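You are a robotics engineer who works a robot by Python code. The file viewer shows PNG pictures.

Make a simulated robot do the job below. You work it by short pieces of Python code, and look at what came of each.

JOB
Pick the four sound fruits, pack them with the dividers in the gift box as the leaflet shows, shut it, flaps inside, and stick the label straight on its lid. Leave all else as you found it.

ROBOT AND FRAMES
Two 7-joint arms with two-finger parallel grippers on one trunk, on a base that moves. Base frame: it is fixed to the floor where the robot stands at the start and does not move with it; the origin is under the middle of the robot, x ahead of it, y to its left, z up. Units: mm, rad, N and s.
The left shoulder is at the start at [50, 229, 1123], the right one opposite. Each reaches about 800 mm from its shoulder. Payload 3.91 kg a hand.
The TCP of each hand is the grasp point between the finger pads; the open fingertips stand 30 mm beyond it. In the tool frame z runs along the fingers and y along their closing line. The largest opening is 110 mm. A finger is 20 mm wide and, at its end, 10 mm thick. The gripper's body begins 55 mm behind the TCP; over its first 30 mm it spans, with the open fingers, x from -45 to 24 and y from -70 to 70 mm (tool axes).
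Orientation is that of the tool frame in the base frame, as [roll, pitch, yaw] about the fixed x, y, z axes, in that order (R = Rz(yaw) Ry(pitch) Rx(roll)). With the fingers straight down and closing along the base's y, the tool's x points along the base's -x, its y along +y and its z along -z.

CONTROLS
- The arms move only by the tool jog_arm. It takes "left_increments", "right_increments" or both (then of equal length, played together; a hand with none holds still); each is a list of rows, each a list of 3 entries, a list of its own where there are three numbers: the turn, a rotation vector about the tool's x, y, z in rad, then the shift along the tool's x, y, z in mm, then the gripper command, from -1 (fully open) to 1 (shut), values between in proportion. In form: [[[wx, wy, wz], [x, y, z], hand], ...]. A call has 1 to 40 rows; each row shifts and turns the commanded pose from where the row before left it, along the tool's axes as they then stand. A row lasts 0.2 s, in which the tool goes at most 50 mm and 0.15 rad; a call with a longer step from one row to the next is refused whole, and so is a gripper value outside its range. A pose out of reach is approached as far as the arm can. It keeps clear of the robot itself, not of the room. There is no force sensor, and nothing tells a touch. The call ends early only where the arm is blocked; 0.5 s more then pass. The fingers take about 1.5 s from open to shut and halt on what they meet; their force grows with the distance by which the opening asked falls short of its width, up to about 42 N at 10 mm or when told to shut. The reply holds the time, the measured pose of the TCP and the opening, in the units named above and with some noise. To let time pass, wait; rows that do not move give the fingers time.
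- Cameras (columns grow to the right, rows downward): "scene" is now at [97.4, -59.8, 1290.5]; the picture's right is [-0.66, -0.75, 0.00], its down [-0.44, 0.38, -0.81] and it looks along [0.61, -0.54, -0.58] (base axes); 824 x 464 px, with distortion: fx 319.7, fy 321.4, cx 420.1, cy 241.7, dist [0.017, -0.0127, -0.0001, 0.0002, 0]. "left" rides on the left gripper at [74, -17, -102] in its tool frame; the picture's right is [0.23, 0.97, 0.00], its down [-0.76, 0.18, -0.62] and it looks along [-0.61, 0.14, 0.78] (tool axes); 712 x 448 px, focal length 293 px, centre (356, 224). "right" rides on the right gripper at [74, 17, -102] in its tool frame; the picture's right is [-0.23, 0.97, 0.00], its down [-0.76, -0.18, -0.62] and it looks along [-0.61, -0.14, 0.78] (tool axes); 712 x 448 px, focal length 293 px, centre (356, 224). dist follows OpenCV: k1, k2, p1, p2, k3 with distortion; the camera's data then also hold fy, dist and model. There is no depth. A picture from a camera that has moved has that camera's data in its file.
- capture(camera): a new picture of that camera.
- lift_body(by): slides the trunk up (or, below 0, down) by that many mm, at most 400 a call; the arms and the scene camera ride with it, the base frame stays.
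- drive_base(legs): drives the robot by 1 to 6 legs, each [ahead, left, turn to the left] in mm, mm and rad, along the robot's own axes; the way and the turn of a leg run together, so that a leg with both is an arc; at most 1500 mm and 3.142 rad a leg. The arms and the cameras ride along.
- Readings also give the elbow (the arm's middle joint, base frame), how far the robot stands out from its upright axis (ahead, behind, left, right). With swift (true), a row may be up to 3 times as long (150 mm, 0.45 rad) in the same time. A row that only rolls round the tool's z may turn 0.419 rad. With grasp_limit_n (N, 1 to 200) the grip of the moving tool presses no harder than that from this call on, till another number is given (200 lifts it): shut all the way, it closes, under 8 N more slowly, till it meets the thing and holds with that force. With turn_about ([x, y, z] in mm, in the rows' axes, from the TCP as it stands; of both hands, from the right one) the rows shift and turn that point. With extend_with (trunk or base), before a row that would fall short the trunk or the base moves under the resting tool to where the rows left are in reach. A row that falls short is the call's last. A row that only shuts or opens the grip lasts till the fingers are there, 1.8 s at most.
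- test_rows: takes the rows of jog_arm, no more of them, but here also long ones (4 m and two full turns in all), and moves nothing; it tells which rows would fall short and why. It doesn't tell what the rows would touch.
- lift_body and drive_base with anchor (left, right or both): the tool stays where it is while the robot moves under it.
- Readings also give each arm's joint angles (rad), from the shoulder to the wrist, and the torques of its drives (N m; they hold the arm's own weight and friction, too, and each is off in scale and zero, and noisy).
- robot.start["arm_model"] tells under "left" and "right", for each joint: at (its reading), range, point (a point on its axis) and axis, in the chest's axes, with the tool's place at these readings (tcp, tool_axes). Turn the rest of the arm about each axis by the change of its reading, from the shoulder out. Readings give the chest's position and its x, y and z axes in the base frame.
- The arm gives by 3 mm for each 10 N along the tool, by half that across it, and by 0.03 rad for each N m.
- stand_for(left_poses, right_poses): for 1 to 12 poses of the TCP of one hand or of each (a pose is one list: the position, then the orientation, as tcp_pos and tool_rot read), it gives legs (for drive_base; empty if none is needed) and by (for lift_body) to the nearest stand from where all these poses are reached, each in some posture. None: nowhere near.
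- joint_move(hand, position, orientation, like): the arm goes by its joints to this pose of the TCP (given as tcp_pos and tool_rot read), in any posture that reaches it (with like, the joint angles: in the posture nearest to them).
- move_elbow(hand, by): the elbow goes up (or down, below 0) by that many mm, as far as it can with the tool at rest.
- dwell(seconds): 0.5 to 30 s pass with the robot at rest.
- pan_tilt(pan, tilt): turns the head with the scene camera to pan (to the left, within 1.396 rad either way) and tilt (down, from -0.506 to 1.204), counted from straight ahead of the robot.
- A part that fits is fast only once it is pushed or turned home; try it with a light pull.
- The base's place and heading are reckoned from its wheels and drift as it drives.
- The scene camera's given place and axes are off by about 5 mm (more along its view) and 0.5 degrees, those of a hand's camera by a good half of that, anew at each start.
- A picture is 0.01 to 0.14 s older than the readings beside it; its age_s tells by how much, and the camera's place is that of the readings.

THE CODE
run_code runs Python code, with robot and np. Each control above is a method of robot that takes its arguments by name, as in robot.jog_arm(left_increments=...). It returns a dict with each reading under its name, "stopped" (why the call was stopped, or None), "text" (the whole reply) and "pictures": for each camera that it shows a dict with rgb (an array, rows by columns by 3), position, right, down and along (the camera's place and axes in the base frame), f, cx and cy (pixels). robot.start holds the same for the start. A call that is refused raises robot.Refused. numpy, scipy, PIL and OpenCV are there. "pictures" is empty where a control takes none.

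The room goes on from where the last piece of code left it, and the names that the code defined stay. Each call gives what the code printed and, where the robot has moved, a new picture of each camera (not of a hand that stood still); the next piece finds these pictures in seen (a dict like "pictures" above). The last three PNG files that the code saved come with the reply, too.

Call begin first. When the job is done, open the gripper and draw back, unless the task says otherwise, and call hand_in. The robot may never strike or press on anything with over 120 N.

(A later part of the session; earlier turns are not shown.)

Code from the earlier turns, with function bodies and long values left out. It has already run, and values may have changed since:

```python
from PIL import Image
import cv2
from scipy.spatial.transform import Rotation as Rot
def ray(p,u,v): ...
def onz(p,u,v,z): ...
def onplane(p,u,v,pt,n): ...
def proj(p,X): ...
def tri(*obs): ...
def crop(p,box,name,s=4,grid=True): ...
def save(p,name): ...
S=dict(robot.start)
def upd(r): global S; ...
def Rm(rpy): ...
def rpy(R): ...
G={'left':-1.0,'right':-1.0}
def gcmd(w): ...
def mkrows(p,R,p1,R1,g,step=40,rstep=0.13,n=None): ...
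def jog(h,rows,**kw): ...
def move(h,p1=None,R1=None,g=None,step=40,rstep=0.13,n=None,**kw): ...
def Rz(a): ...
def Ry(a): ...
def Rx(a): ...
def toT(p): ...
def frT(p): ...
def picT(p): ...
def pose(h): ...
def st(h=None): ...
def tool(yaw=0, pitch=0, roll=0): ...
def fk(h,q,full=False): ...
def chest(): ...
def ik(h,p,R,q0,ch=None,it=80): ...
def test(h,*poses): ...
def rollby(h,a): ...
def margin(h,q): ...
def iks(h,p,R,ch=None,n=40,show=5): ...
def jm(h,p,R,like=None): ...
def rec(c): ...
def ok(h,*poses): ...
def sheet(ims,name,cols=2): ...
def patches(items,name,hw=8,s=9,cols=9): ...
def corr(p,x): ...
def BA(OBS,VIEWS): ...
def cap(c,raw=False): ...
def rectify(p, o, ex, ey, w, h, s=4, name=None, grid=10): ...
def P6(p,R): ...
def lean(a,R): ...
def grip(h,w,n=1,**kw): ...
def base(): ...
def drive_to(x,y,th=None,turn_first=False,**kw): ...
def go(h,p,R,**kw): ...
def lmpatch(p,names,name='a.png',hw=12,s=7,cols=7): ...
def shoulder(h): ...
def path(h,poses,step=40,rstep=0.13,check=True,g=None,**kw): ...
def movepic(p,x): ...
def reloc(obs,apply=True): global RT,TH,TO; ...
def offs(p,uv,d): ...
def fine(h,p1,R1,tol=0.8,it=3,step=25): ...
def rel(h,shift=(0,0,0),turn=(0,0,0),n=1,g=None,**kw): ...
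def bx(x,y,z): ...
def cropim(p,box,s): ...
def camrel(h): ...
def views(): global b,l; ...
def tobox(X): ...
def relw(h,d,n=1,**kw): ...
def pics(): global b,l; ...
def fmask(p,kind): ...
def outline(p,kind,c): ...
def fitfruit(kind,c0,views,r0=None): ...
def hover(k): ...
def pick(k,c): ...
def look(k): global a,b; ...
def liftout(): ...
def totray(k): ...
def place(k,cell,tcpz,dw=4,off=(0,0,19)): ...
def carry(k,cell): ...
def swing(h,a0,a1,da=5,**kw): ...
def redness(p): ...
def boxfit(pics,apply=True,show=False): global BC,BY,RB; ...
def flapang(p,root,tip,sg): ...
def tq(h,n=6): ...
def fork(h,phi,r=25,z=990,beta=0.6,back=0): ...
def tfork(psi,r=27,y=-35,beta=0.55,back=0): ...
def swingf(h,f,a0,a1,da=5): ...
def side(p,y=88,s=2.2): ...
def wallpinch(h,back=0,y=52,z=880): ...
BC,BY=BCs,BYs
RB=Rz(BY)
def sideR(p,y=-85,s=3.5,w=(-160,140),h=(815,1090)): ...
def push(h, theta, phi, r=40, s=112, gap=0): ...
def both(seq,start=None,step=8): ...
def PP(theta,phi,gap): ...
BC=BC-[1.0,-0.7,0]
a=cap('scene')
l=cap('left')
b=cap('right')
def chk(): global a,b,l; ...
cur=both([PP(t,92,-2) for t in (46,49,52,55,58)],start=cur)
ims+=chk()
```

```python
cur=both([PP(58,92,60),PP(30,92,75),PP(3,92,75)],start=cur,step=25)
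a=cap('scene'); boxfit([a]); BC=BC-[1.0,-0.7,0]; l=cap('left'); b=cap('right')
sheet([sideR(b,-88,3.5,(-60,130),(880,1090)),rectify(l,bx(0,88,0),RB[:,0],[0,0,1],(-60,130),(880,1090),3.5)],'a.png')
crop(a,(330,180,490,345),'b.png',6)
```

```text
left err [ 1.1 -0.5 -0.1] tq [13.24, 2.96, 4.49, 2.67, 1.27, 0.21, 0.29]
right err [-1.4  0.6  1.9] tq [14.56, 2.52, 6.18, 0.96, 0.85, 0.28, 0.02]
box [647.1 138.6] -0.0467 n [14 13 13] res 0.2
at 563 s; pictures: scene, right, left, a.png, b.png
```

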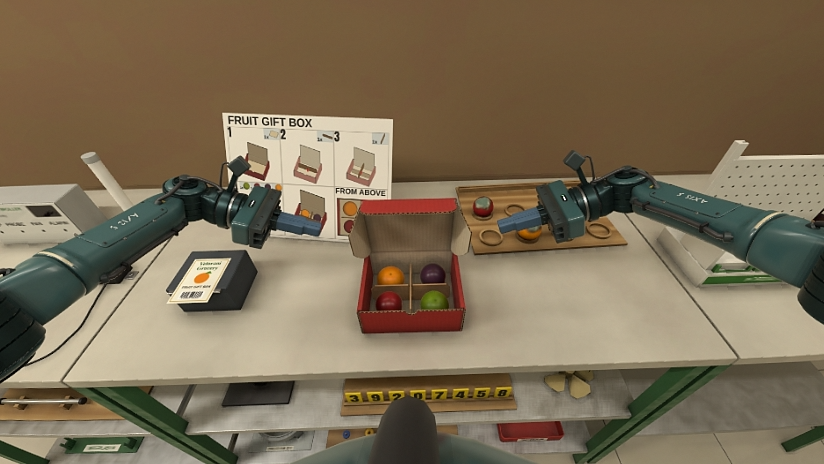

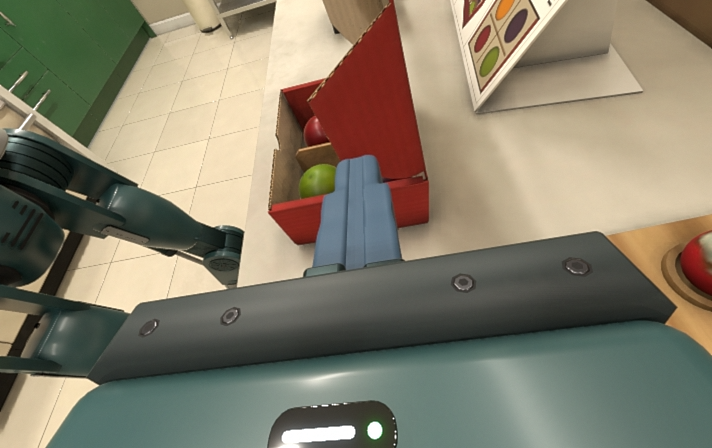

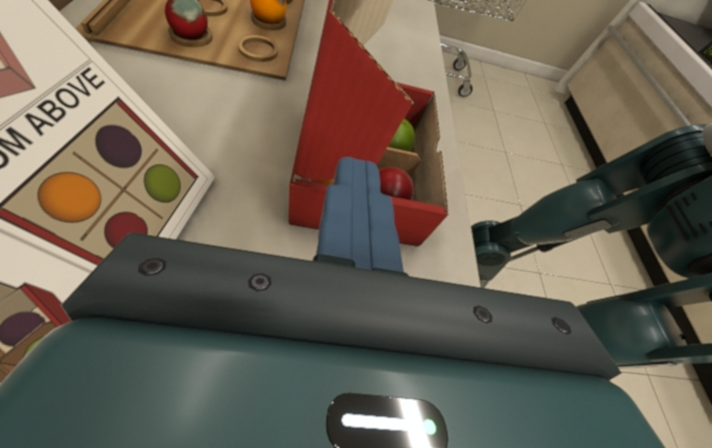

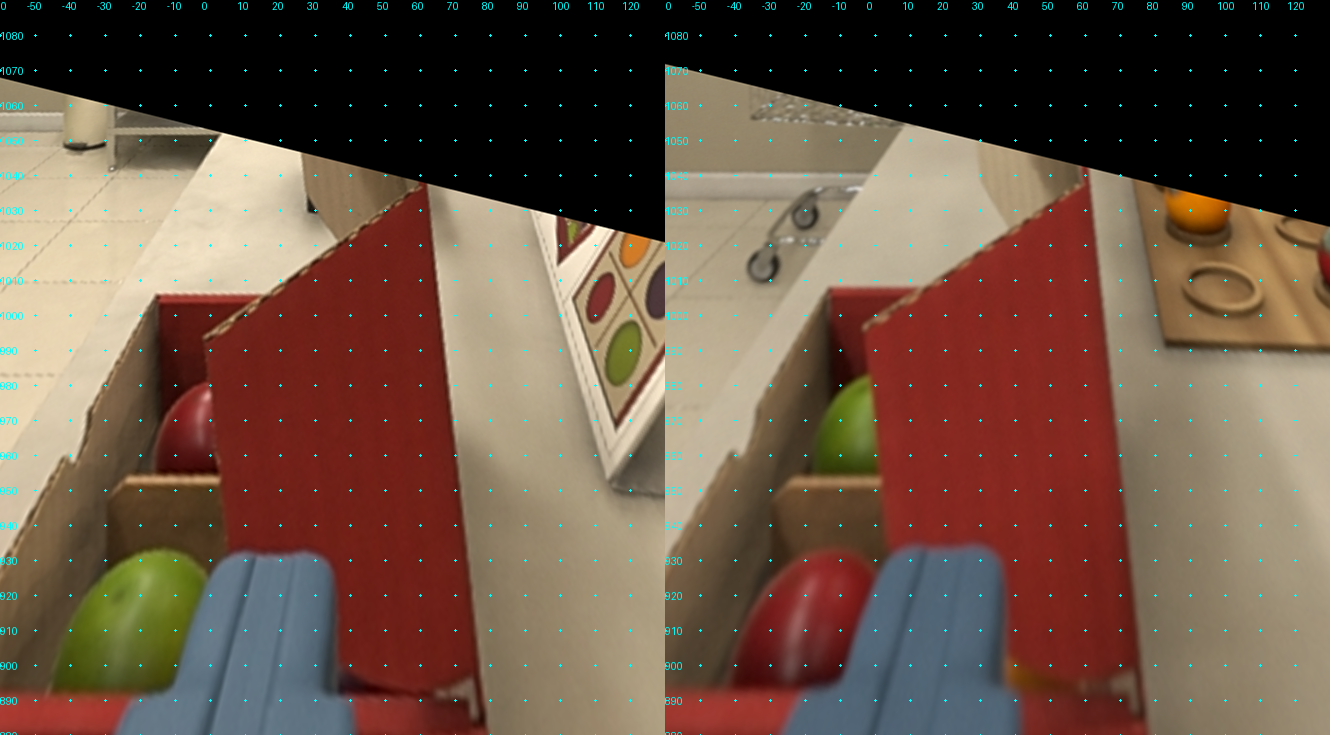

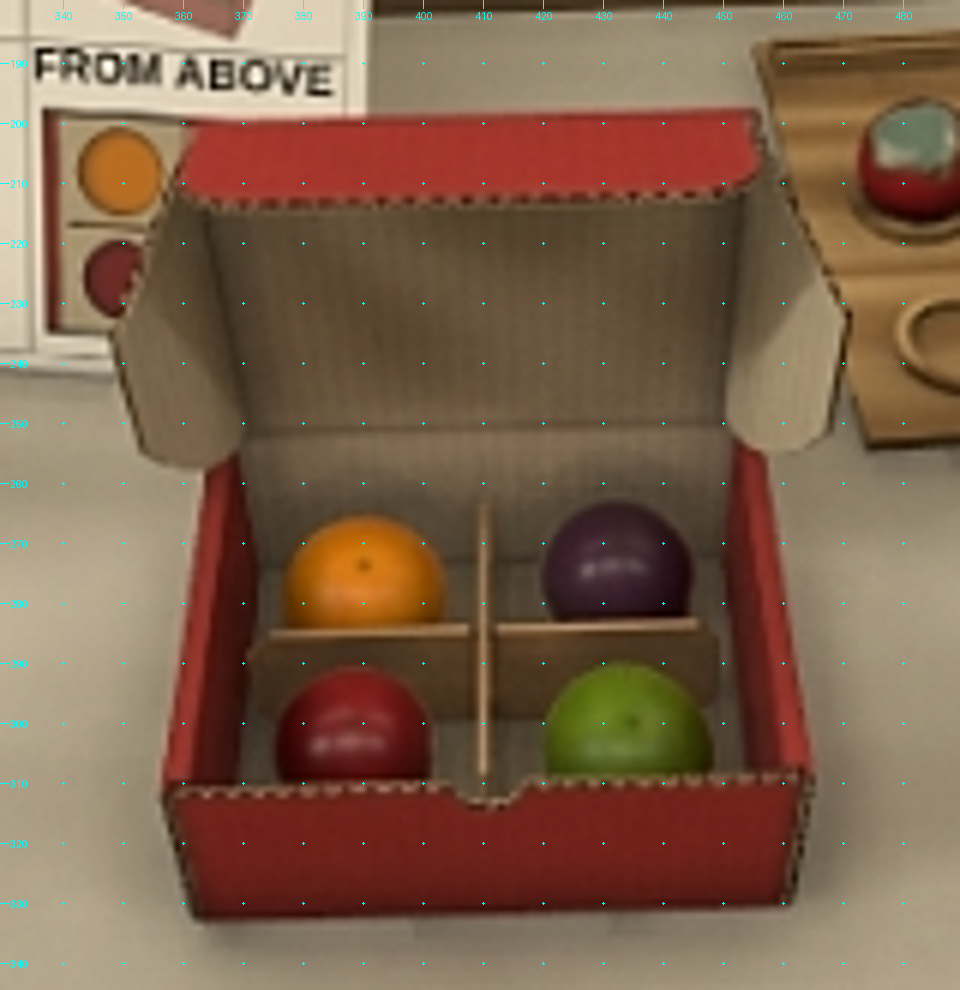

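```python
ims=chk()
Image.fromarray(ims[0]).save('a.png'); Image.fromarray(ims[1]).save('b.png'); Image.fromarray(a['rgb']).save('c.png')
for h in ('left','right'): print(h,tobox(pose(h)[0]).round(1),(RB.T@pose(h)[1]).round(2),S[h+'_grip_width'])
```

```text
box [647.1 138.7] -0.0477 n [14 13 13] res 0.18
left [  32.   193.5 1007.5] [[-0.   -1.   -0.  ]
 [-0.34  0.   -0.94]
 [ 0.94 -0.   -0.34]] 0.0
right [  28.4 -193.1 1009.5] [[-0.    1.    0.  ]
 [ 0.34 -0.    0.94]
 [ 0.94  0.   -0.34]] 0.0
at 563 s; pictures: a.png, b.png, c.png
```

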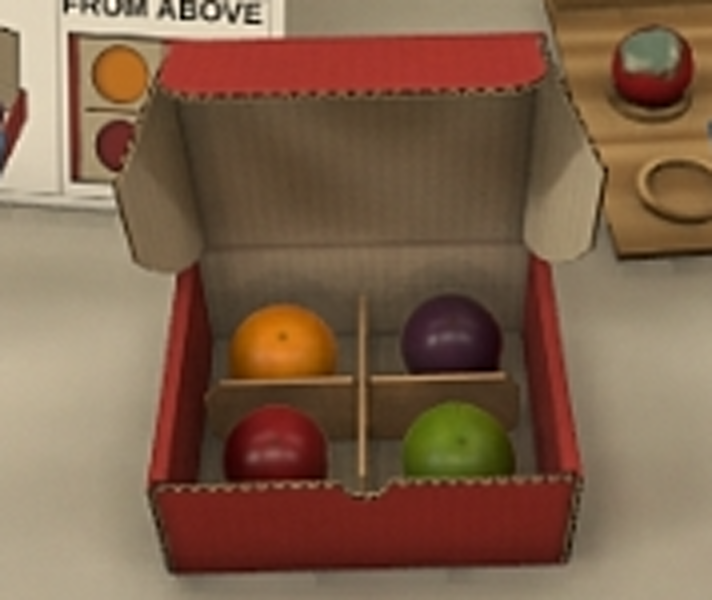

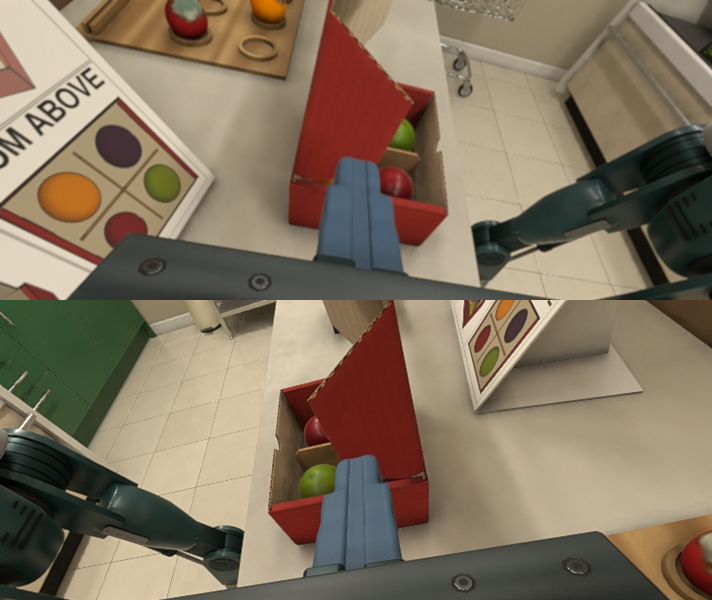

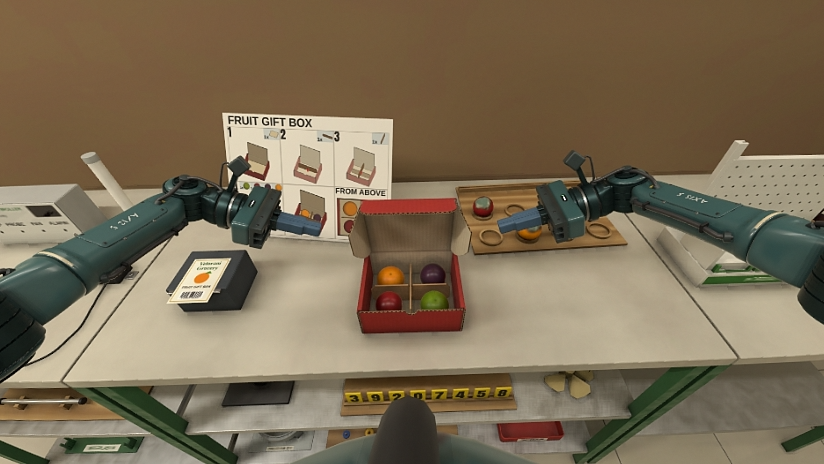

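```python
def LF(theta):
    th=np.radians(theta); return np.array([-np.cos(th),0,-np.sin(th)]),np.array([-np.sin(th),0,np.cos(th)])
def lidpt(theta,r,y,s):
    rh,sh=LF(theta); return bx(*(np.array([76,y,896.])+r*rh+s*sh))
VW=48.;VB=0.6;VR=0.6
def vcl(h,theta,yc,s=105,rear=-1.5):
    # front finger's upper inner tip corner at |y|=yc; rear finger's leading edge at r=rear
    sg=-1 if h=='right' else 1
    rh,sh=LF(theta); yi=np.array([0,-sg,0.])
    v=yi*np.cos(VB)-sh*np.sin(VB); w=yi*np.sin(VB)+sh*np.cos(VB)
    u=-np.cos(VR)*rh+np.sin(VR)*w; n=np.sin(VR)*rh+np.cos(VR)*w
    F=np.array([76,sg*yc,896.])+(rear+VW*np.cos(VR))*rh+s*sh
    T=F+VW/2*u-10*n
    R=RB@np.c_[n,np.cross(v,n),v]
    return bx(*(T-30*v)),R
def VV(theta,yc,**kw): return {h:vcl(h,theta,yc,**kw) for h in('left','right')}
def testboth(seq,start):
    c=dict(start); rows={'left':[],'right':[]}
    for e in seq:
        for h in c: rows[h]+=mkrows(*c[h],*e[h],G[h],n=1); c[h]=e[h]
    t=robot.test_rows(left_increments=rows['left'],right_increments=rows['right']); print(t['text'][:900])
print(BC,BY)
for th in (3,30,60):
    for h in('left','right'):
        p,R=vcl(h,th,86); print(th,h,tobox(p).round(1),(RB.T@R[:,2]).round(2),(RB.T@R[:,0]).round(2))
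now={h:pose(h) for h in('left','right')}
testboth([VV(3,150),VV(3,86)]+[VV(t,86) for t in range(10,65,6)]+[VV(62,150)],now)
```

```text
[646.149 139.341 822.   ] -0.04672023398807988
3 left [  56.7  107.8 1021.5] [ 0.03 -0.83 -0.56] [-0.6  -0.47  0.65]
3 right [  56.7 -107.8 1021.5] [ 0.03  0.83 -0.56] [-0.6   0.47  0.65]
30 left [  1.9 107.8 999.1] [ 0.28 -0.83 -0.49] [-0.83 -0.47  0.31]
30 right [   1.9 -107.8  999.1] [ 0.28  0.83 -0.49] [-0.83  0.47  0.31]
60 left [-39.7 107.8 948.2] [ 0.49 -0.83 -0.28] [-0.87 -0.47 -0.15]
60 right [ -39.7 -107.8  948.2] [ 0.49  0.83 -0.28] [-0.87  0.47 -0.15]
every row is in reach
at 563 s; pictures: scene
```

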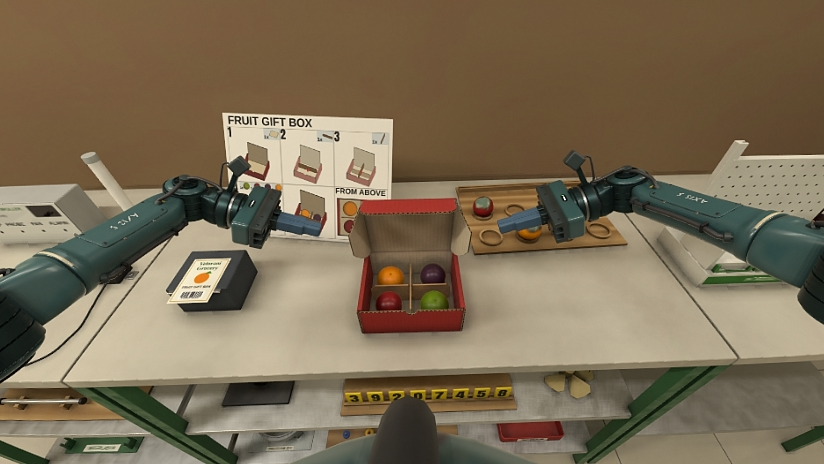

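```python
g=gcmd(VW)
upd(robot.jog_arm(left_increments=[[[0,0,0],[0,0,0],g]],right_increments=[[[0,0,0],[0,0,0],g]],grasp_limit_n=200)); G['left']=G['right']=g
cur=both([VV(3,140)],start=cur,step=10)
print(S['left_grip_width'],S['right_grip_width']); st()
def lidlines(theta,phi=90,psi=67,phiR=None):
    L=[]
    for sg in(1,-1):
        ph=np.radians(phi if sg>0 or phiR is None else phiR)
        L.append([lidpt(theta,0,sg*87.5,0),lidpt(theta,0,sg*87.5,149.5)])
        fp=lambda r,s: lidpt(theta,r*np.sin(ph),sg*(87.5+r*np.cos(ph)),s)
        L.append([fp(0,144),fp(63.5,120),fp(63.5,62)])
    ps=np.radians(psi); tp=lambda r,y: lidpt(theta,r*np.sin(ps),y,149.5+r*np.cos(ps))
    L.append([tp(0,87.5),tp(0,-87.5)]); L.append([tp(67,60),tp(67,-60)])
    L.append([bx(-77.7,99.2,896),bx(-77.7,-99.2,896),bx(77.7,-99.2,896),bx(77.7,99.2,896),bx(-77.7,99.2,896)])
    return L
def over(p,L,box=None,s=2):
    box=box or (0,0,p['rgb'].shape[1],p['rgb'].shape[0]); im=cropim(p,box,s).copy()
    for pl in L:
        for A,B_ in zip(pl[:-1],pl[1:]):
            n=max(2,int(np.linalg.norm(np.array(A)-B_)/8))
            for t in np.linspace(0,1,n):
                X=np.array(A)*(1-t)+np.array(B_)*t
                if (X-p['position'])@p['along']<10: continue
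                u,v=(proj(p,X)+0.5-box[:2])*s
                cv2.circle(im,(int(u),int(v)),1,(0,255,255),-1)
    return im
def look(theta,phi=90,psi=67,hb=(140,40,560,330)):
    global a,l,b
    a=cap('scene'); boxfit([a],apply=False); l=cap('left'); b=cap('right'); L=lidlines(theta,phi,psi)
    Image.fromarray(over(a,L,(300,160,520,345),4)).save('a.png')
    Image.fromarray(np.hstack([over(l,L,hb,2),over(b,L,hb,2)])).save('b.png')
look(6,69)
```

```text
left err [ 1.1 -1.4  1.7] tq [14.01, 1.75, 4.86, 2.64, 1.11, 0.01, 0.31]
right err [-2.6 -1.7 -0.7] tq [15.58, 0.87, 6.39, 0.47, 0.79, 0.05, 0.04]
48.1 47.6
left [ 711.4  296.8 1023.2] z [-0.005 -0.829 -0.559] y [-0.783  0.351 -0.514] w 48.1 q [ 1.17  0.66 -1.16  1.02 -0.96  1.25 -2.07] el [ 424.  543. 1147.]
right [ 692.6  -26.5 1020.8] z [ 0.071  0.823 -0.564] y [0.815 0.278 0.508] w 47.6 q [ 1.38  0.62 -1.59  0.98 -0.63  1.14 -2.18] el [ 394. -252. 1187.]
t 566.1 base [112.5 154.3] -0.063 chest [ 112.  160. 1239.] stopped None
box [646.9 138.4] -0.0502 n [14 13 13] res 0.19
at 566 s; pictures: scene, right, left, a.png, b.png
```

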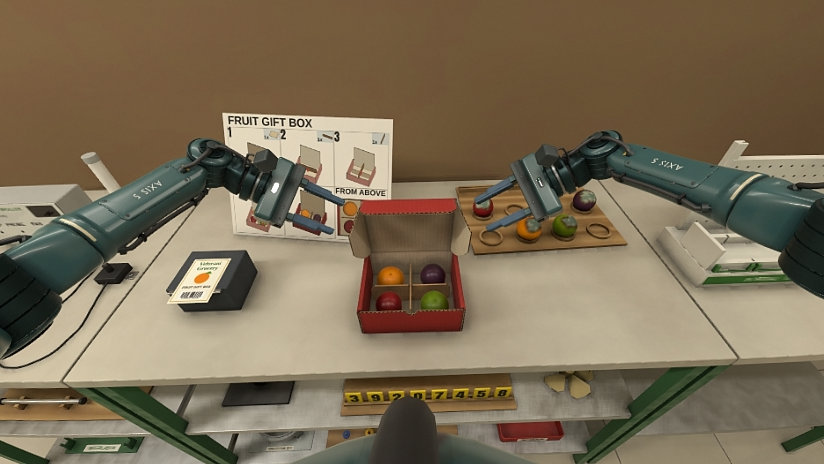

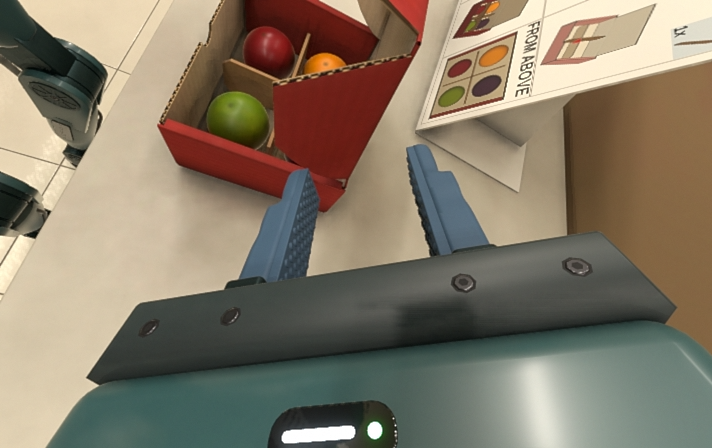

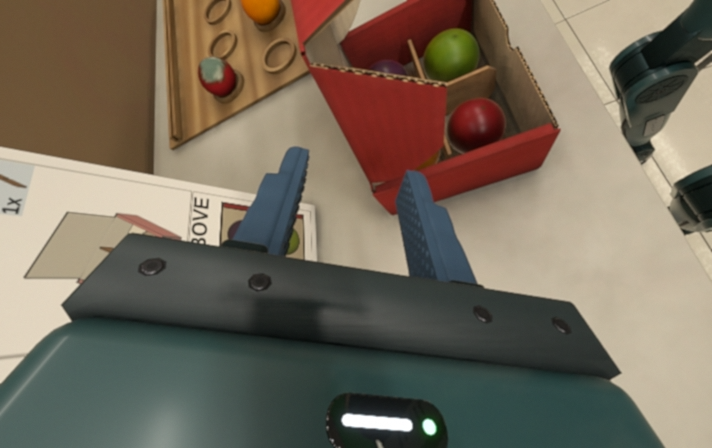

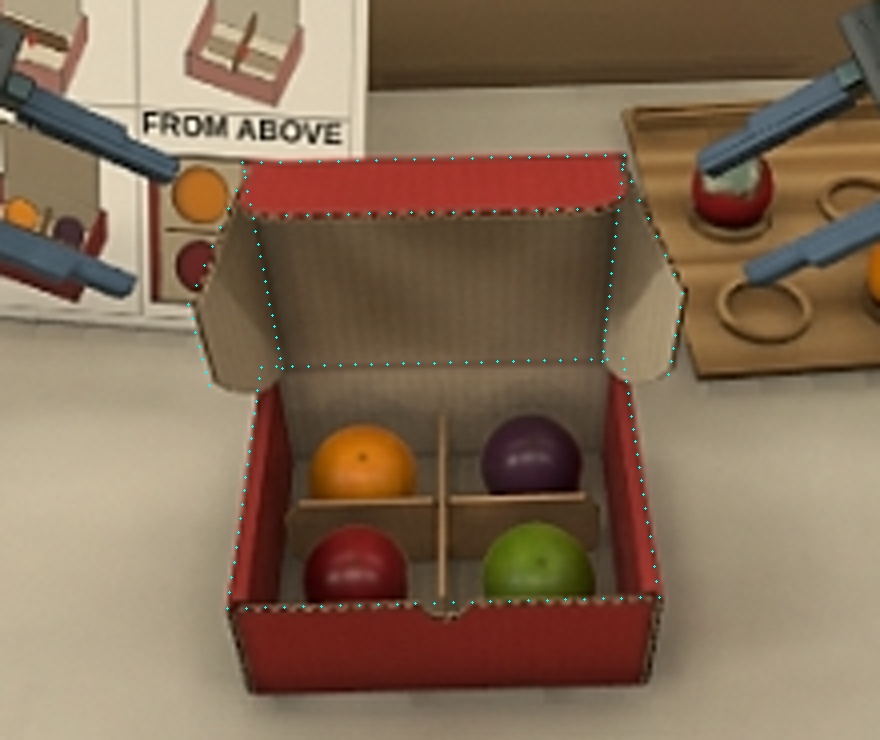

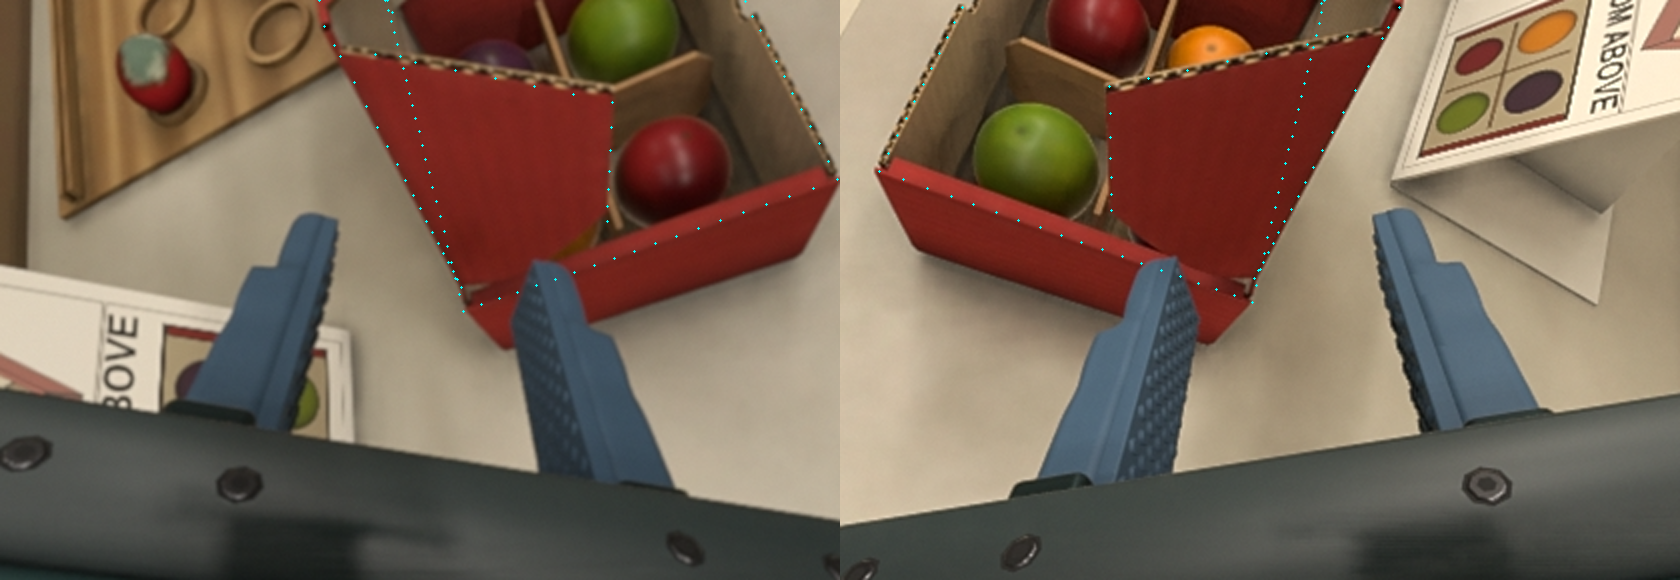

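```python
def avgpose(n=4):
    P={h:[] for h in('left','right')}; Q={h:[] for h in P}
    for i in range(n):
        upd(robot.dwell(seconds=0.5))
        for h in P: p,R=pose(h); P[h].append(p); Q[h].append(R)
    return {h:(np.mean(P[h],0),Rot.from_matrix(Q[h]).mean().as_matrix()) for h in P}
m=avgpose()
for h in m: print(h,(RB.T@(m[h][0]-cur[h][0])).round(1),Rot.from_matrix(m[h][1]@cur[h][1].T).as_rotvec().round(3))
cur=both([VV(3,106)],start=m,step=8)
look(6,69)
```

```text
left [ 1.1 -1.4  1.6] [-0.006 -0.004  0.002]
right [-2.6 -1.7 -0.7] [ 0.001  0.003 -0.004]
left err [-0.2  0.7 -0.5] tq [14.48, 1.28, 5.01, 2.7, 1.07, -0.03, 0.29]
right err [0.  0.9 2.4] tq [15.78, 0.49, 6.46, 0.67, 0.79, 0.03, 0.04]
box [647.  138.5] -0.0498 n [14 13 13] res 0.18
at 570 s; pictures: scene, right, left, a.png, b.png
```

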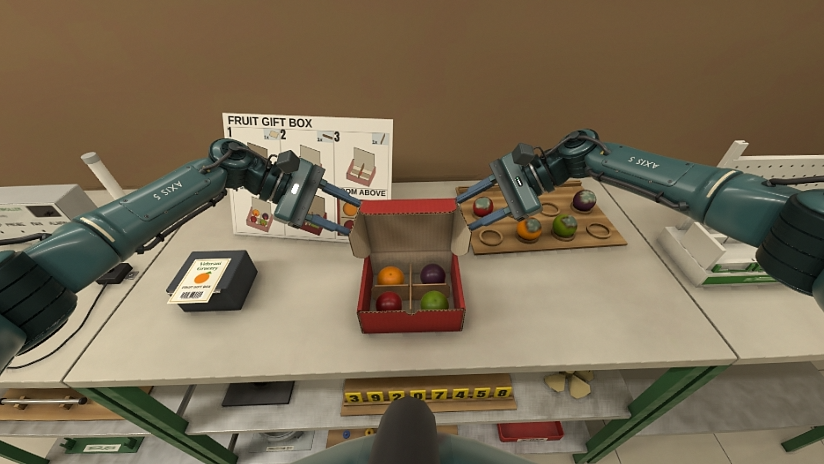

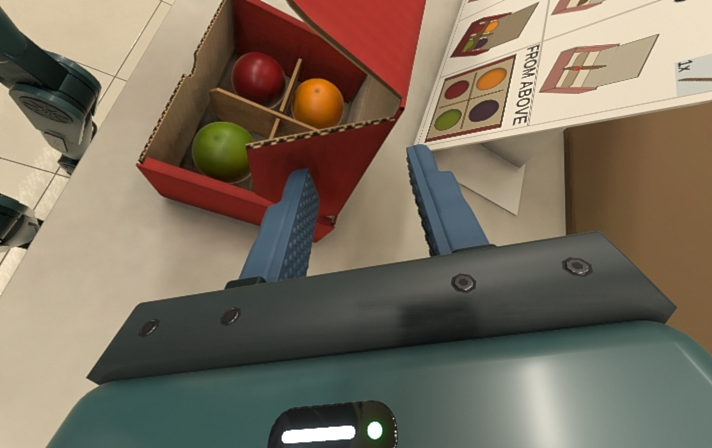

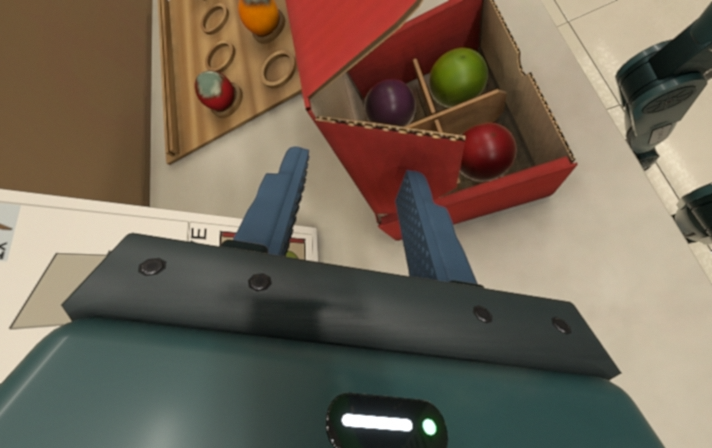

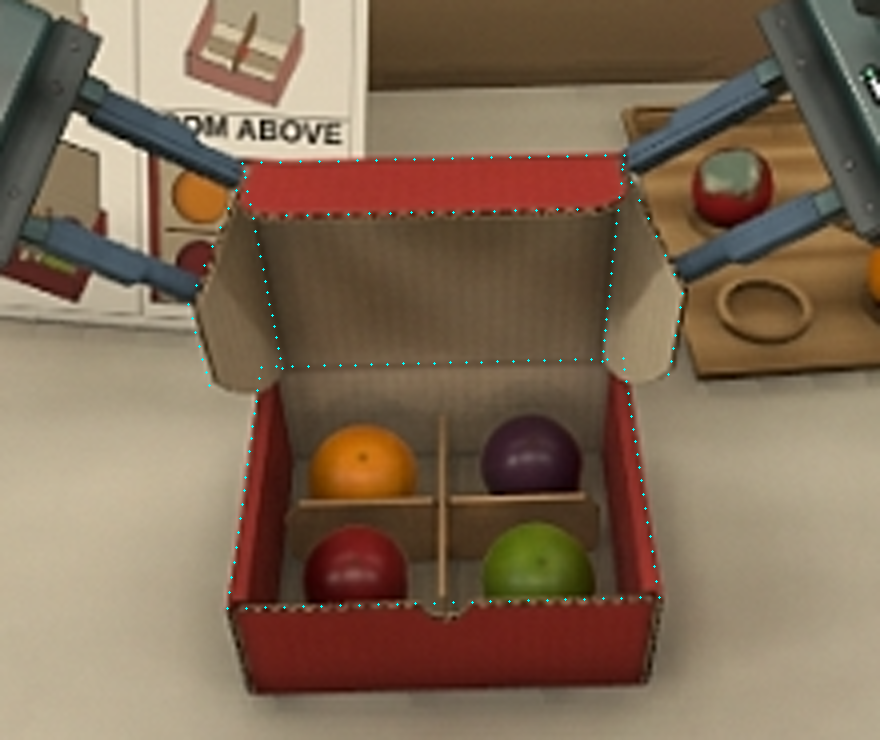

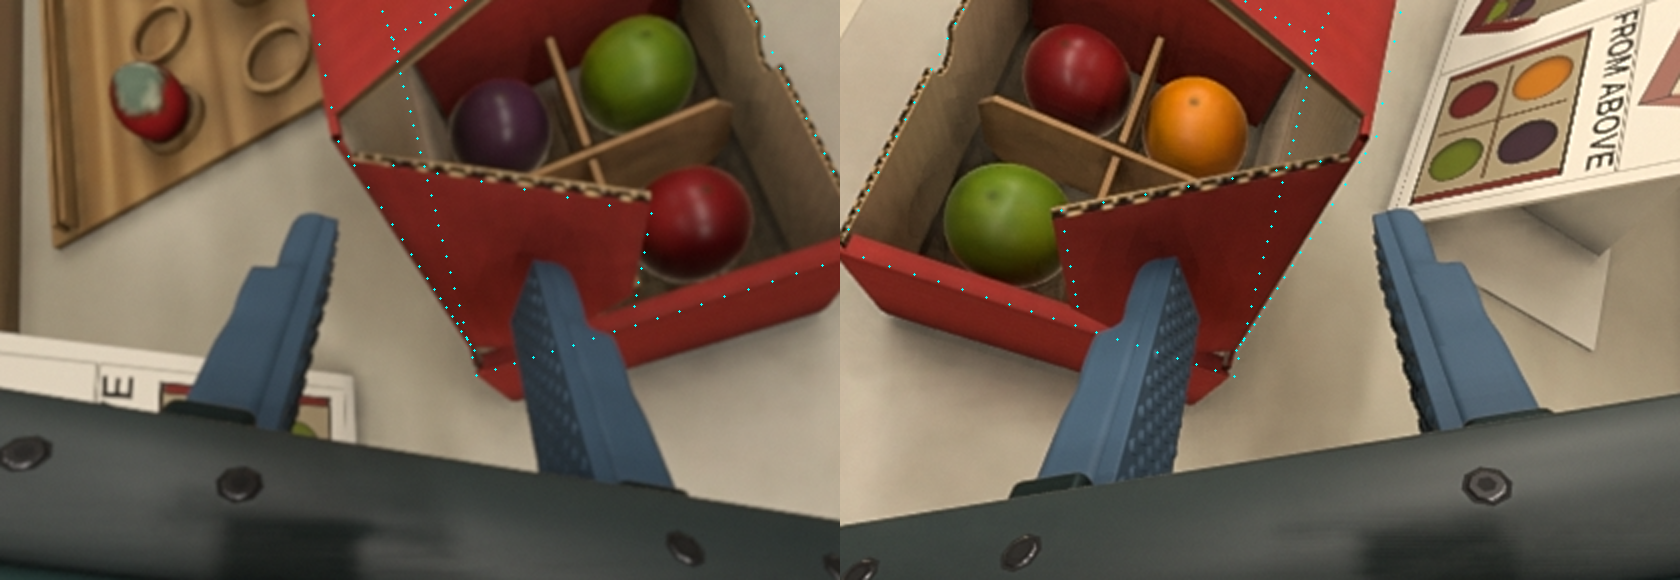

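```python
cur=both([VV(3.5,96),VV(4.5,90),VV(6,86.5)],start=cur,step=3)
look(6,92)
```

```text
left err [ 0.5 -1.5 -0.4] tq [15.12, -0.56, 5.7, 3.23, 1.39, -0.3, 0.33]
right err [ 1.9 -0.3  1.7] tq [14.97, -0.2, 6.54, 1.03, 0.72, -0.05, 0.01]
box [647.  138.5] -0.0482 n [14 13 14] res 0.23
at 573 s; pictures: scene, right, left, a.png, b.png
```

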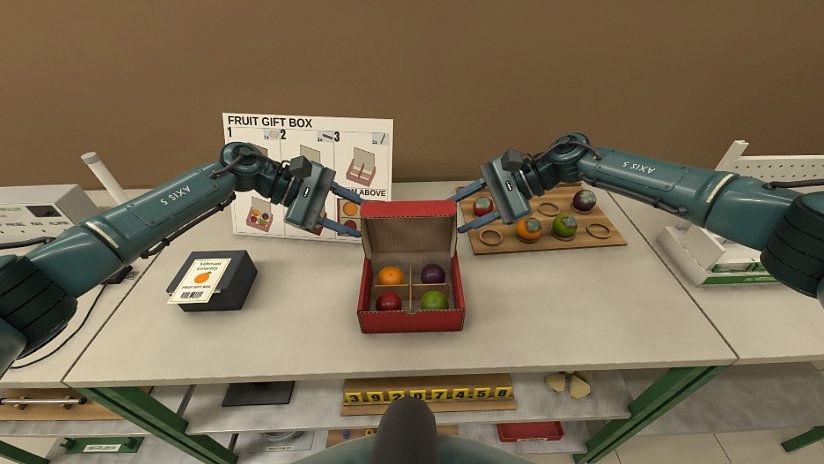

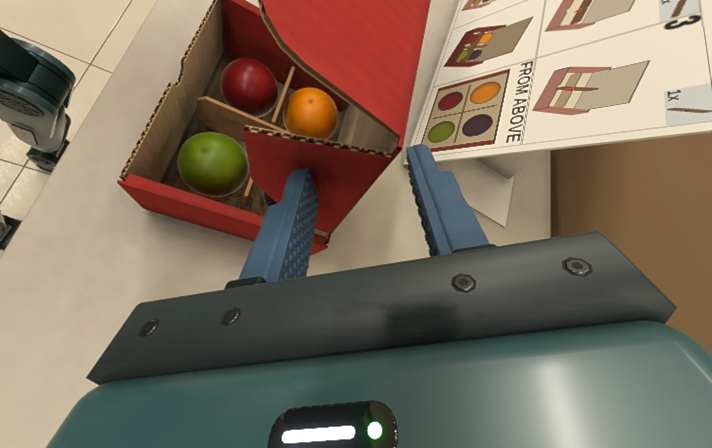

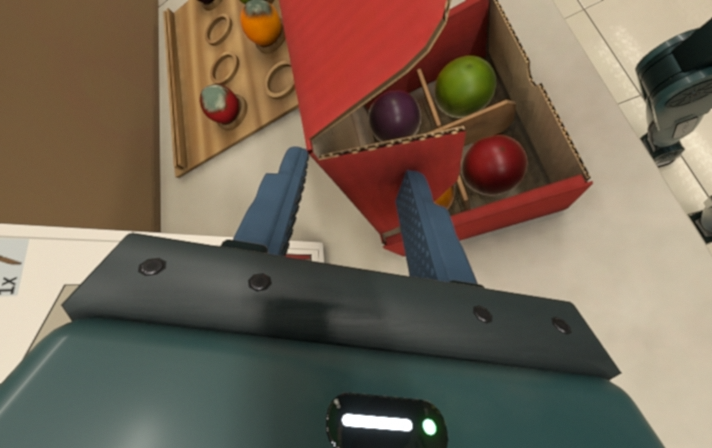

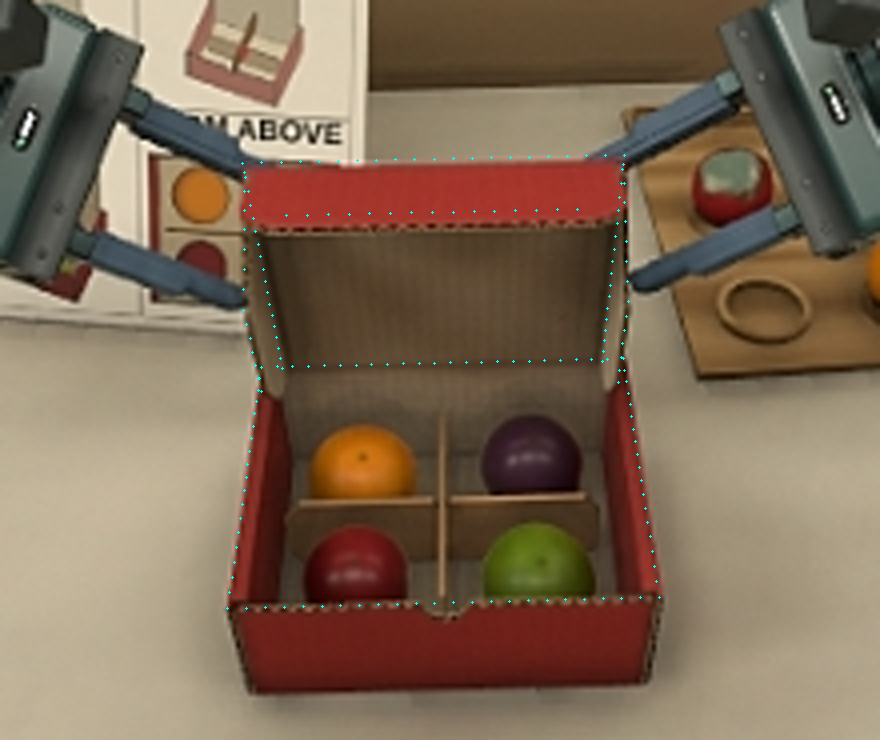

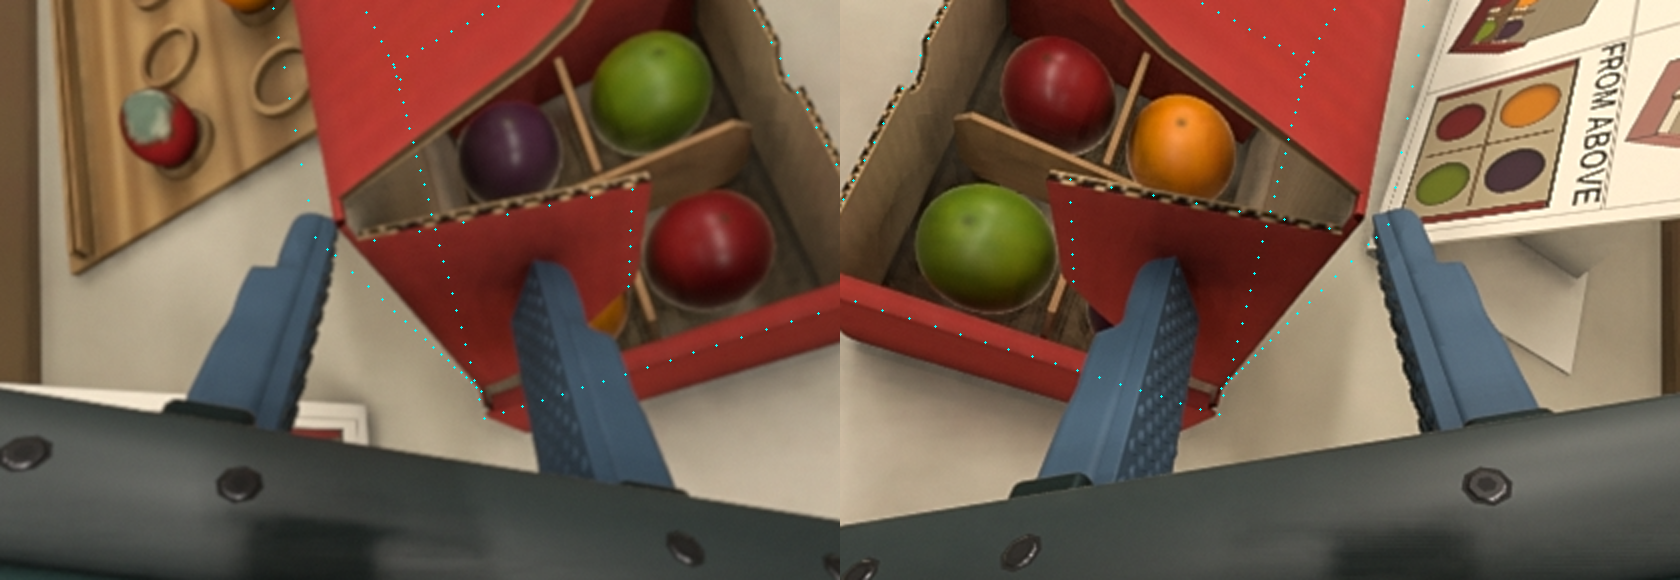

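```python
cur=both([VV(t,86) for t in np.linspace(8,22,8)],start=cur,step=6)
look(22,93)
```

```text
left err [-0.2  0.4 -1. ] tq [12.6, 0.36, 5.43, 3.17, 1.04, -0.15, 0.31]
right err [2.5 0.2 1.4] tq [13.38, 0.17, 7.2, 1.33, 0.55, -0.12, 0.05]
box [646.9 138.8] -0.0452 n [14 10 11] res 0.2
at 575 s; pictures: scene, right, left, a.png, b.png
```

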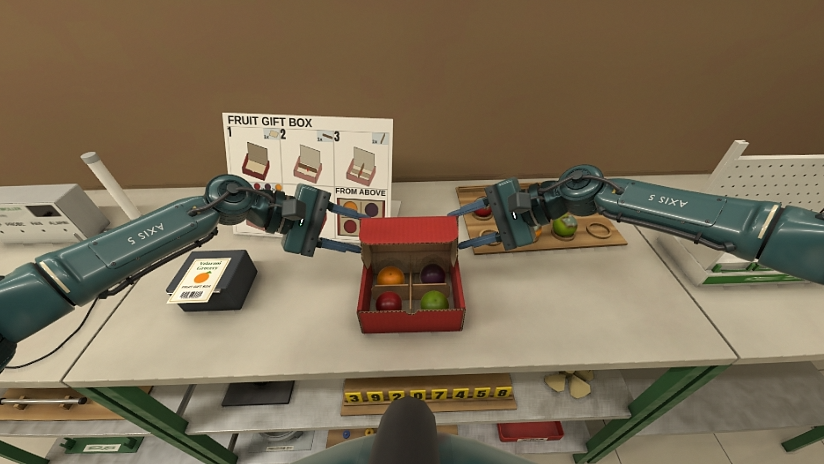

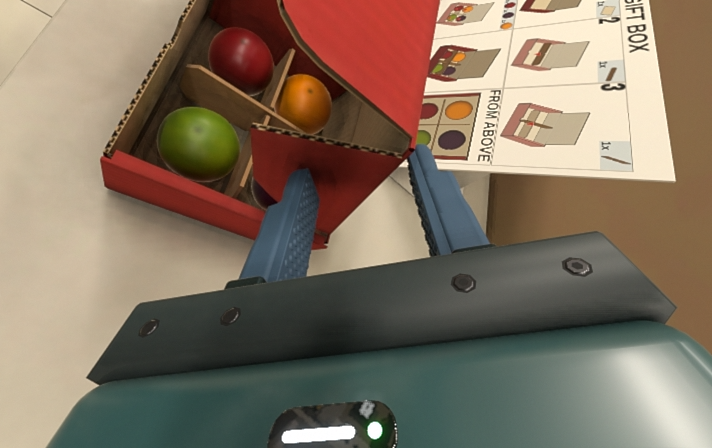

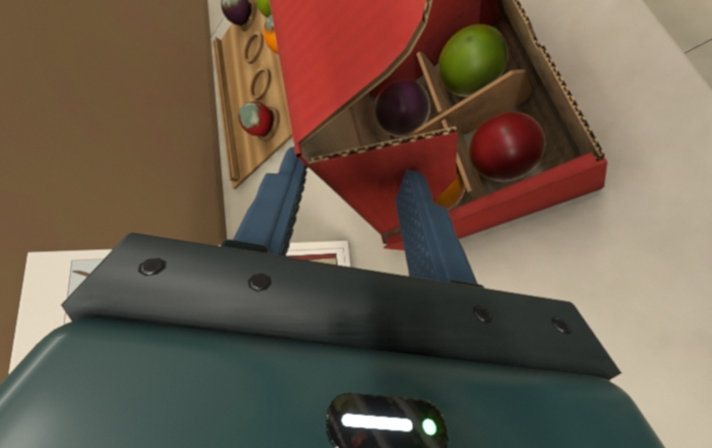

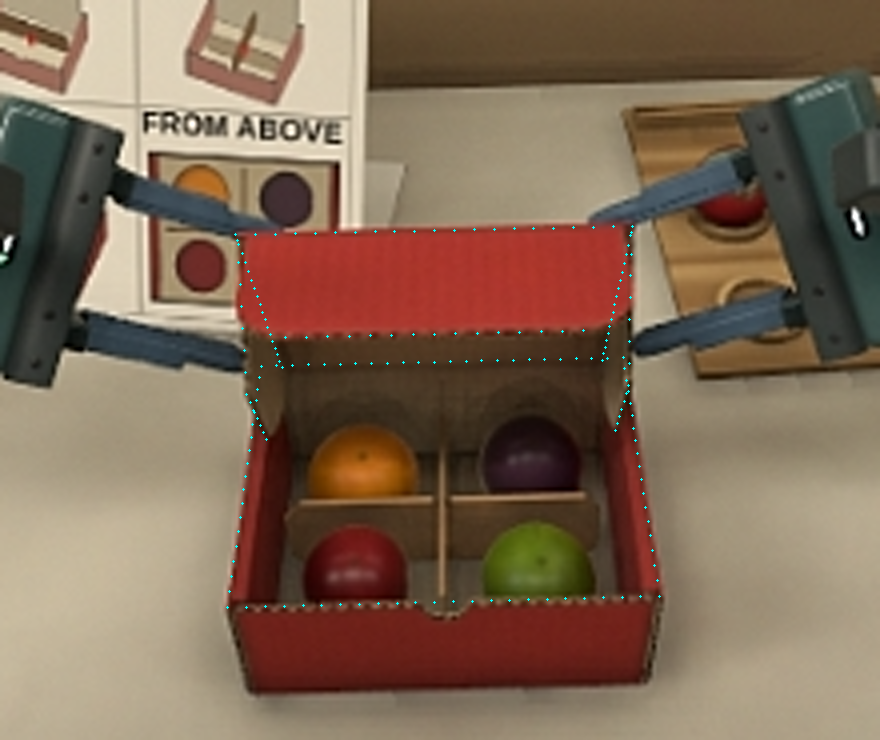

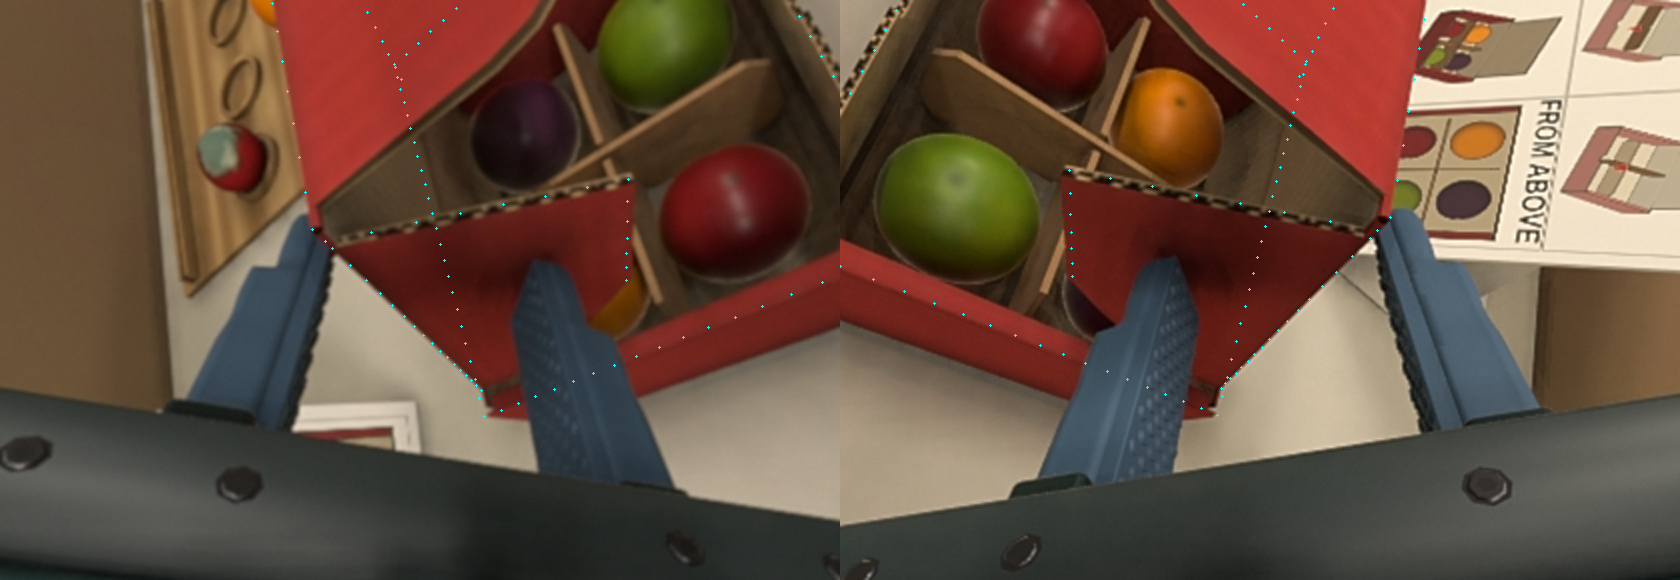

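```python
cur=both([VV(t,86) for t in np.linspace(24,42,10)],start=cur,step=6)
look(42,93)
```

```text
left err [ 0.6  0.2 -1.4] tq [10.1, 1.63, 4.73, 4.37, 0.79, 0.01, 0.34]
right err [ 1.2 -1.4  1. ] tq [12.03, 1.15, 7.31, 2.33, 0.33, -0.23, 0.04]
box [645.5 138.8] -0.0398 n [14  8 10] res 0.15
at 578 s; pictures: scene, right, left, a.png, b.png
```

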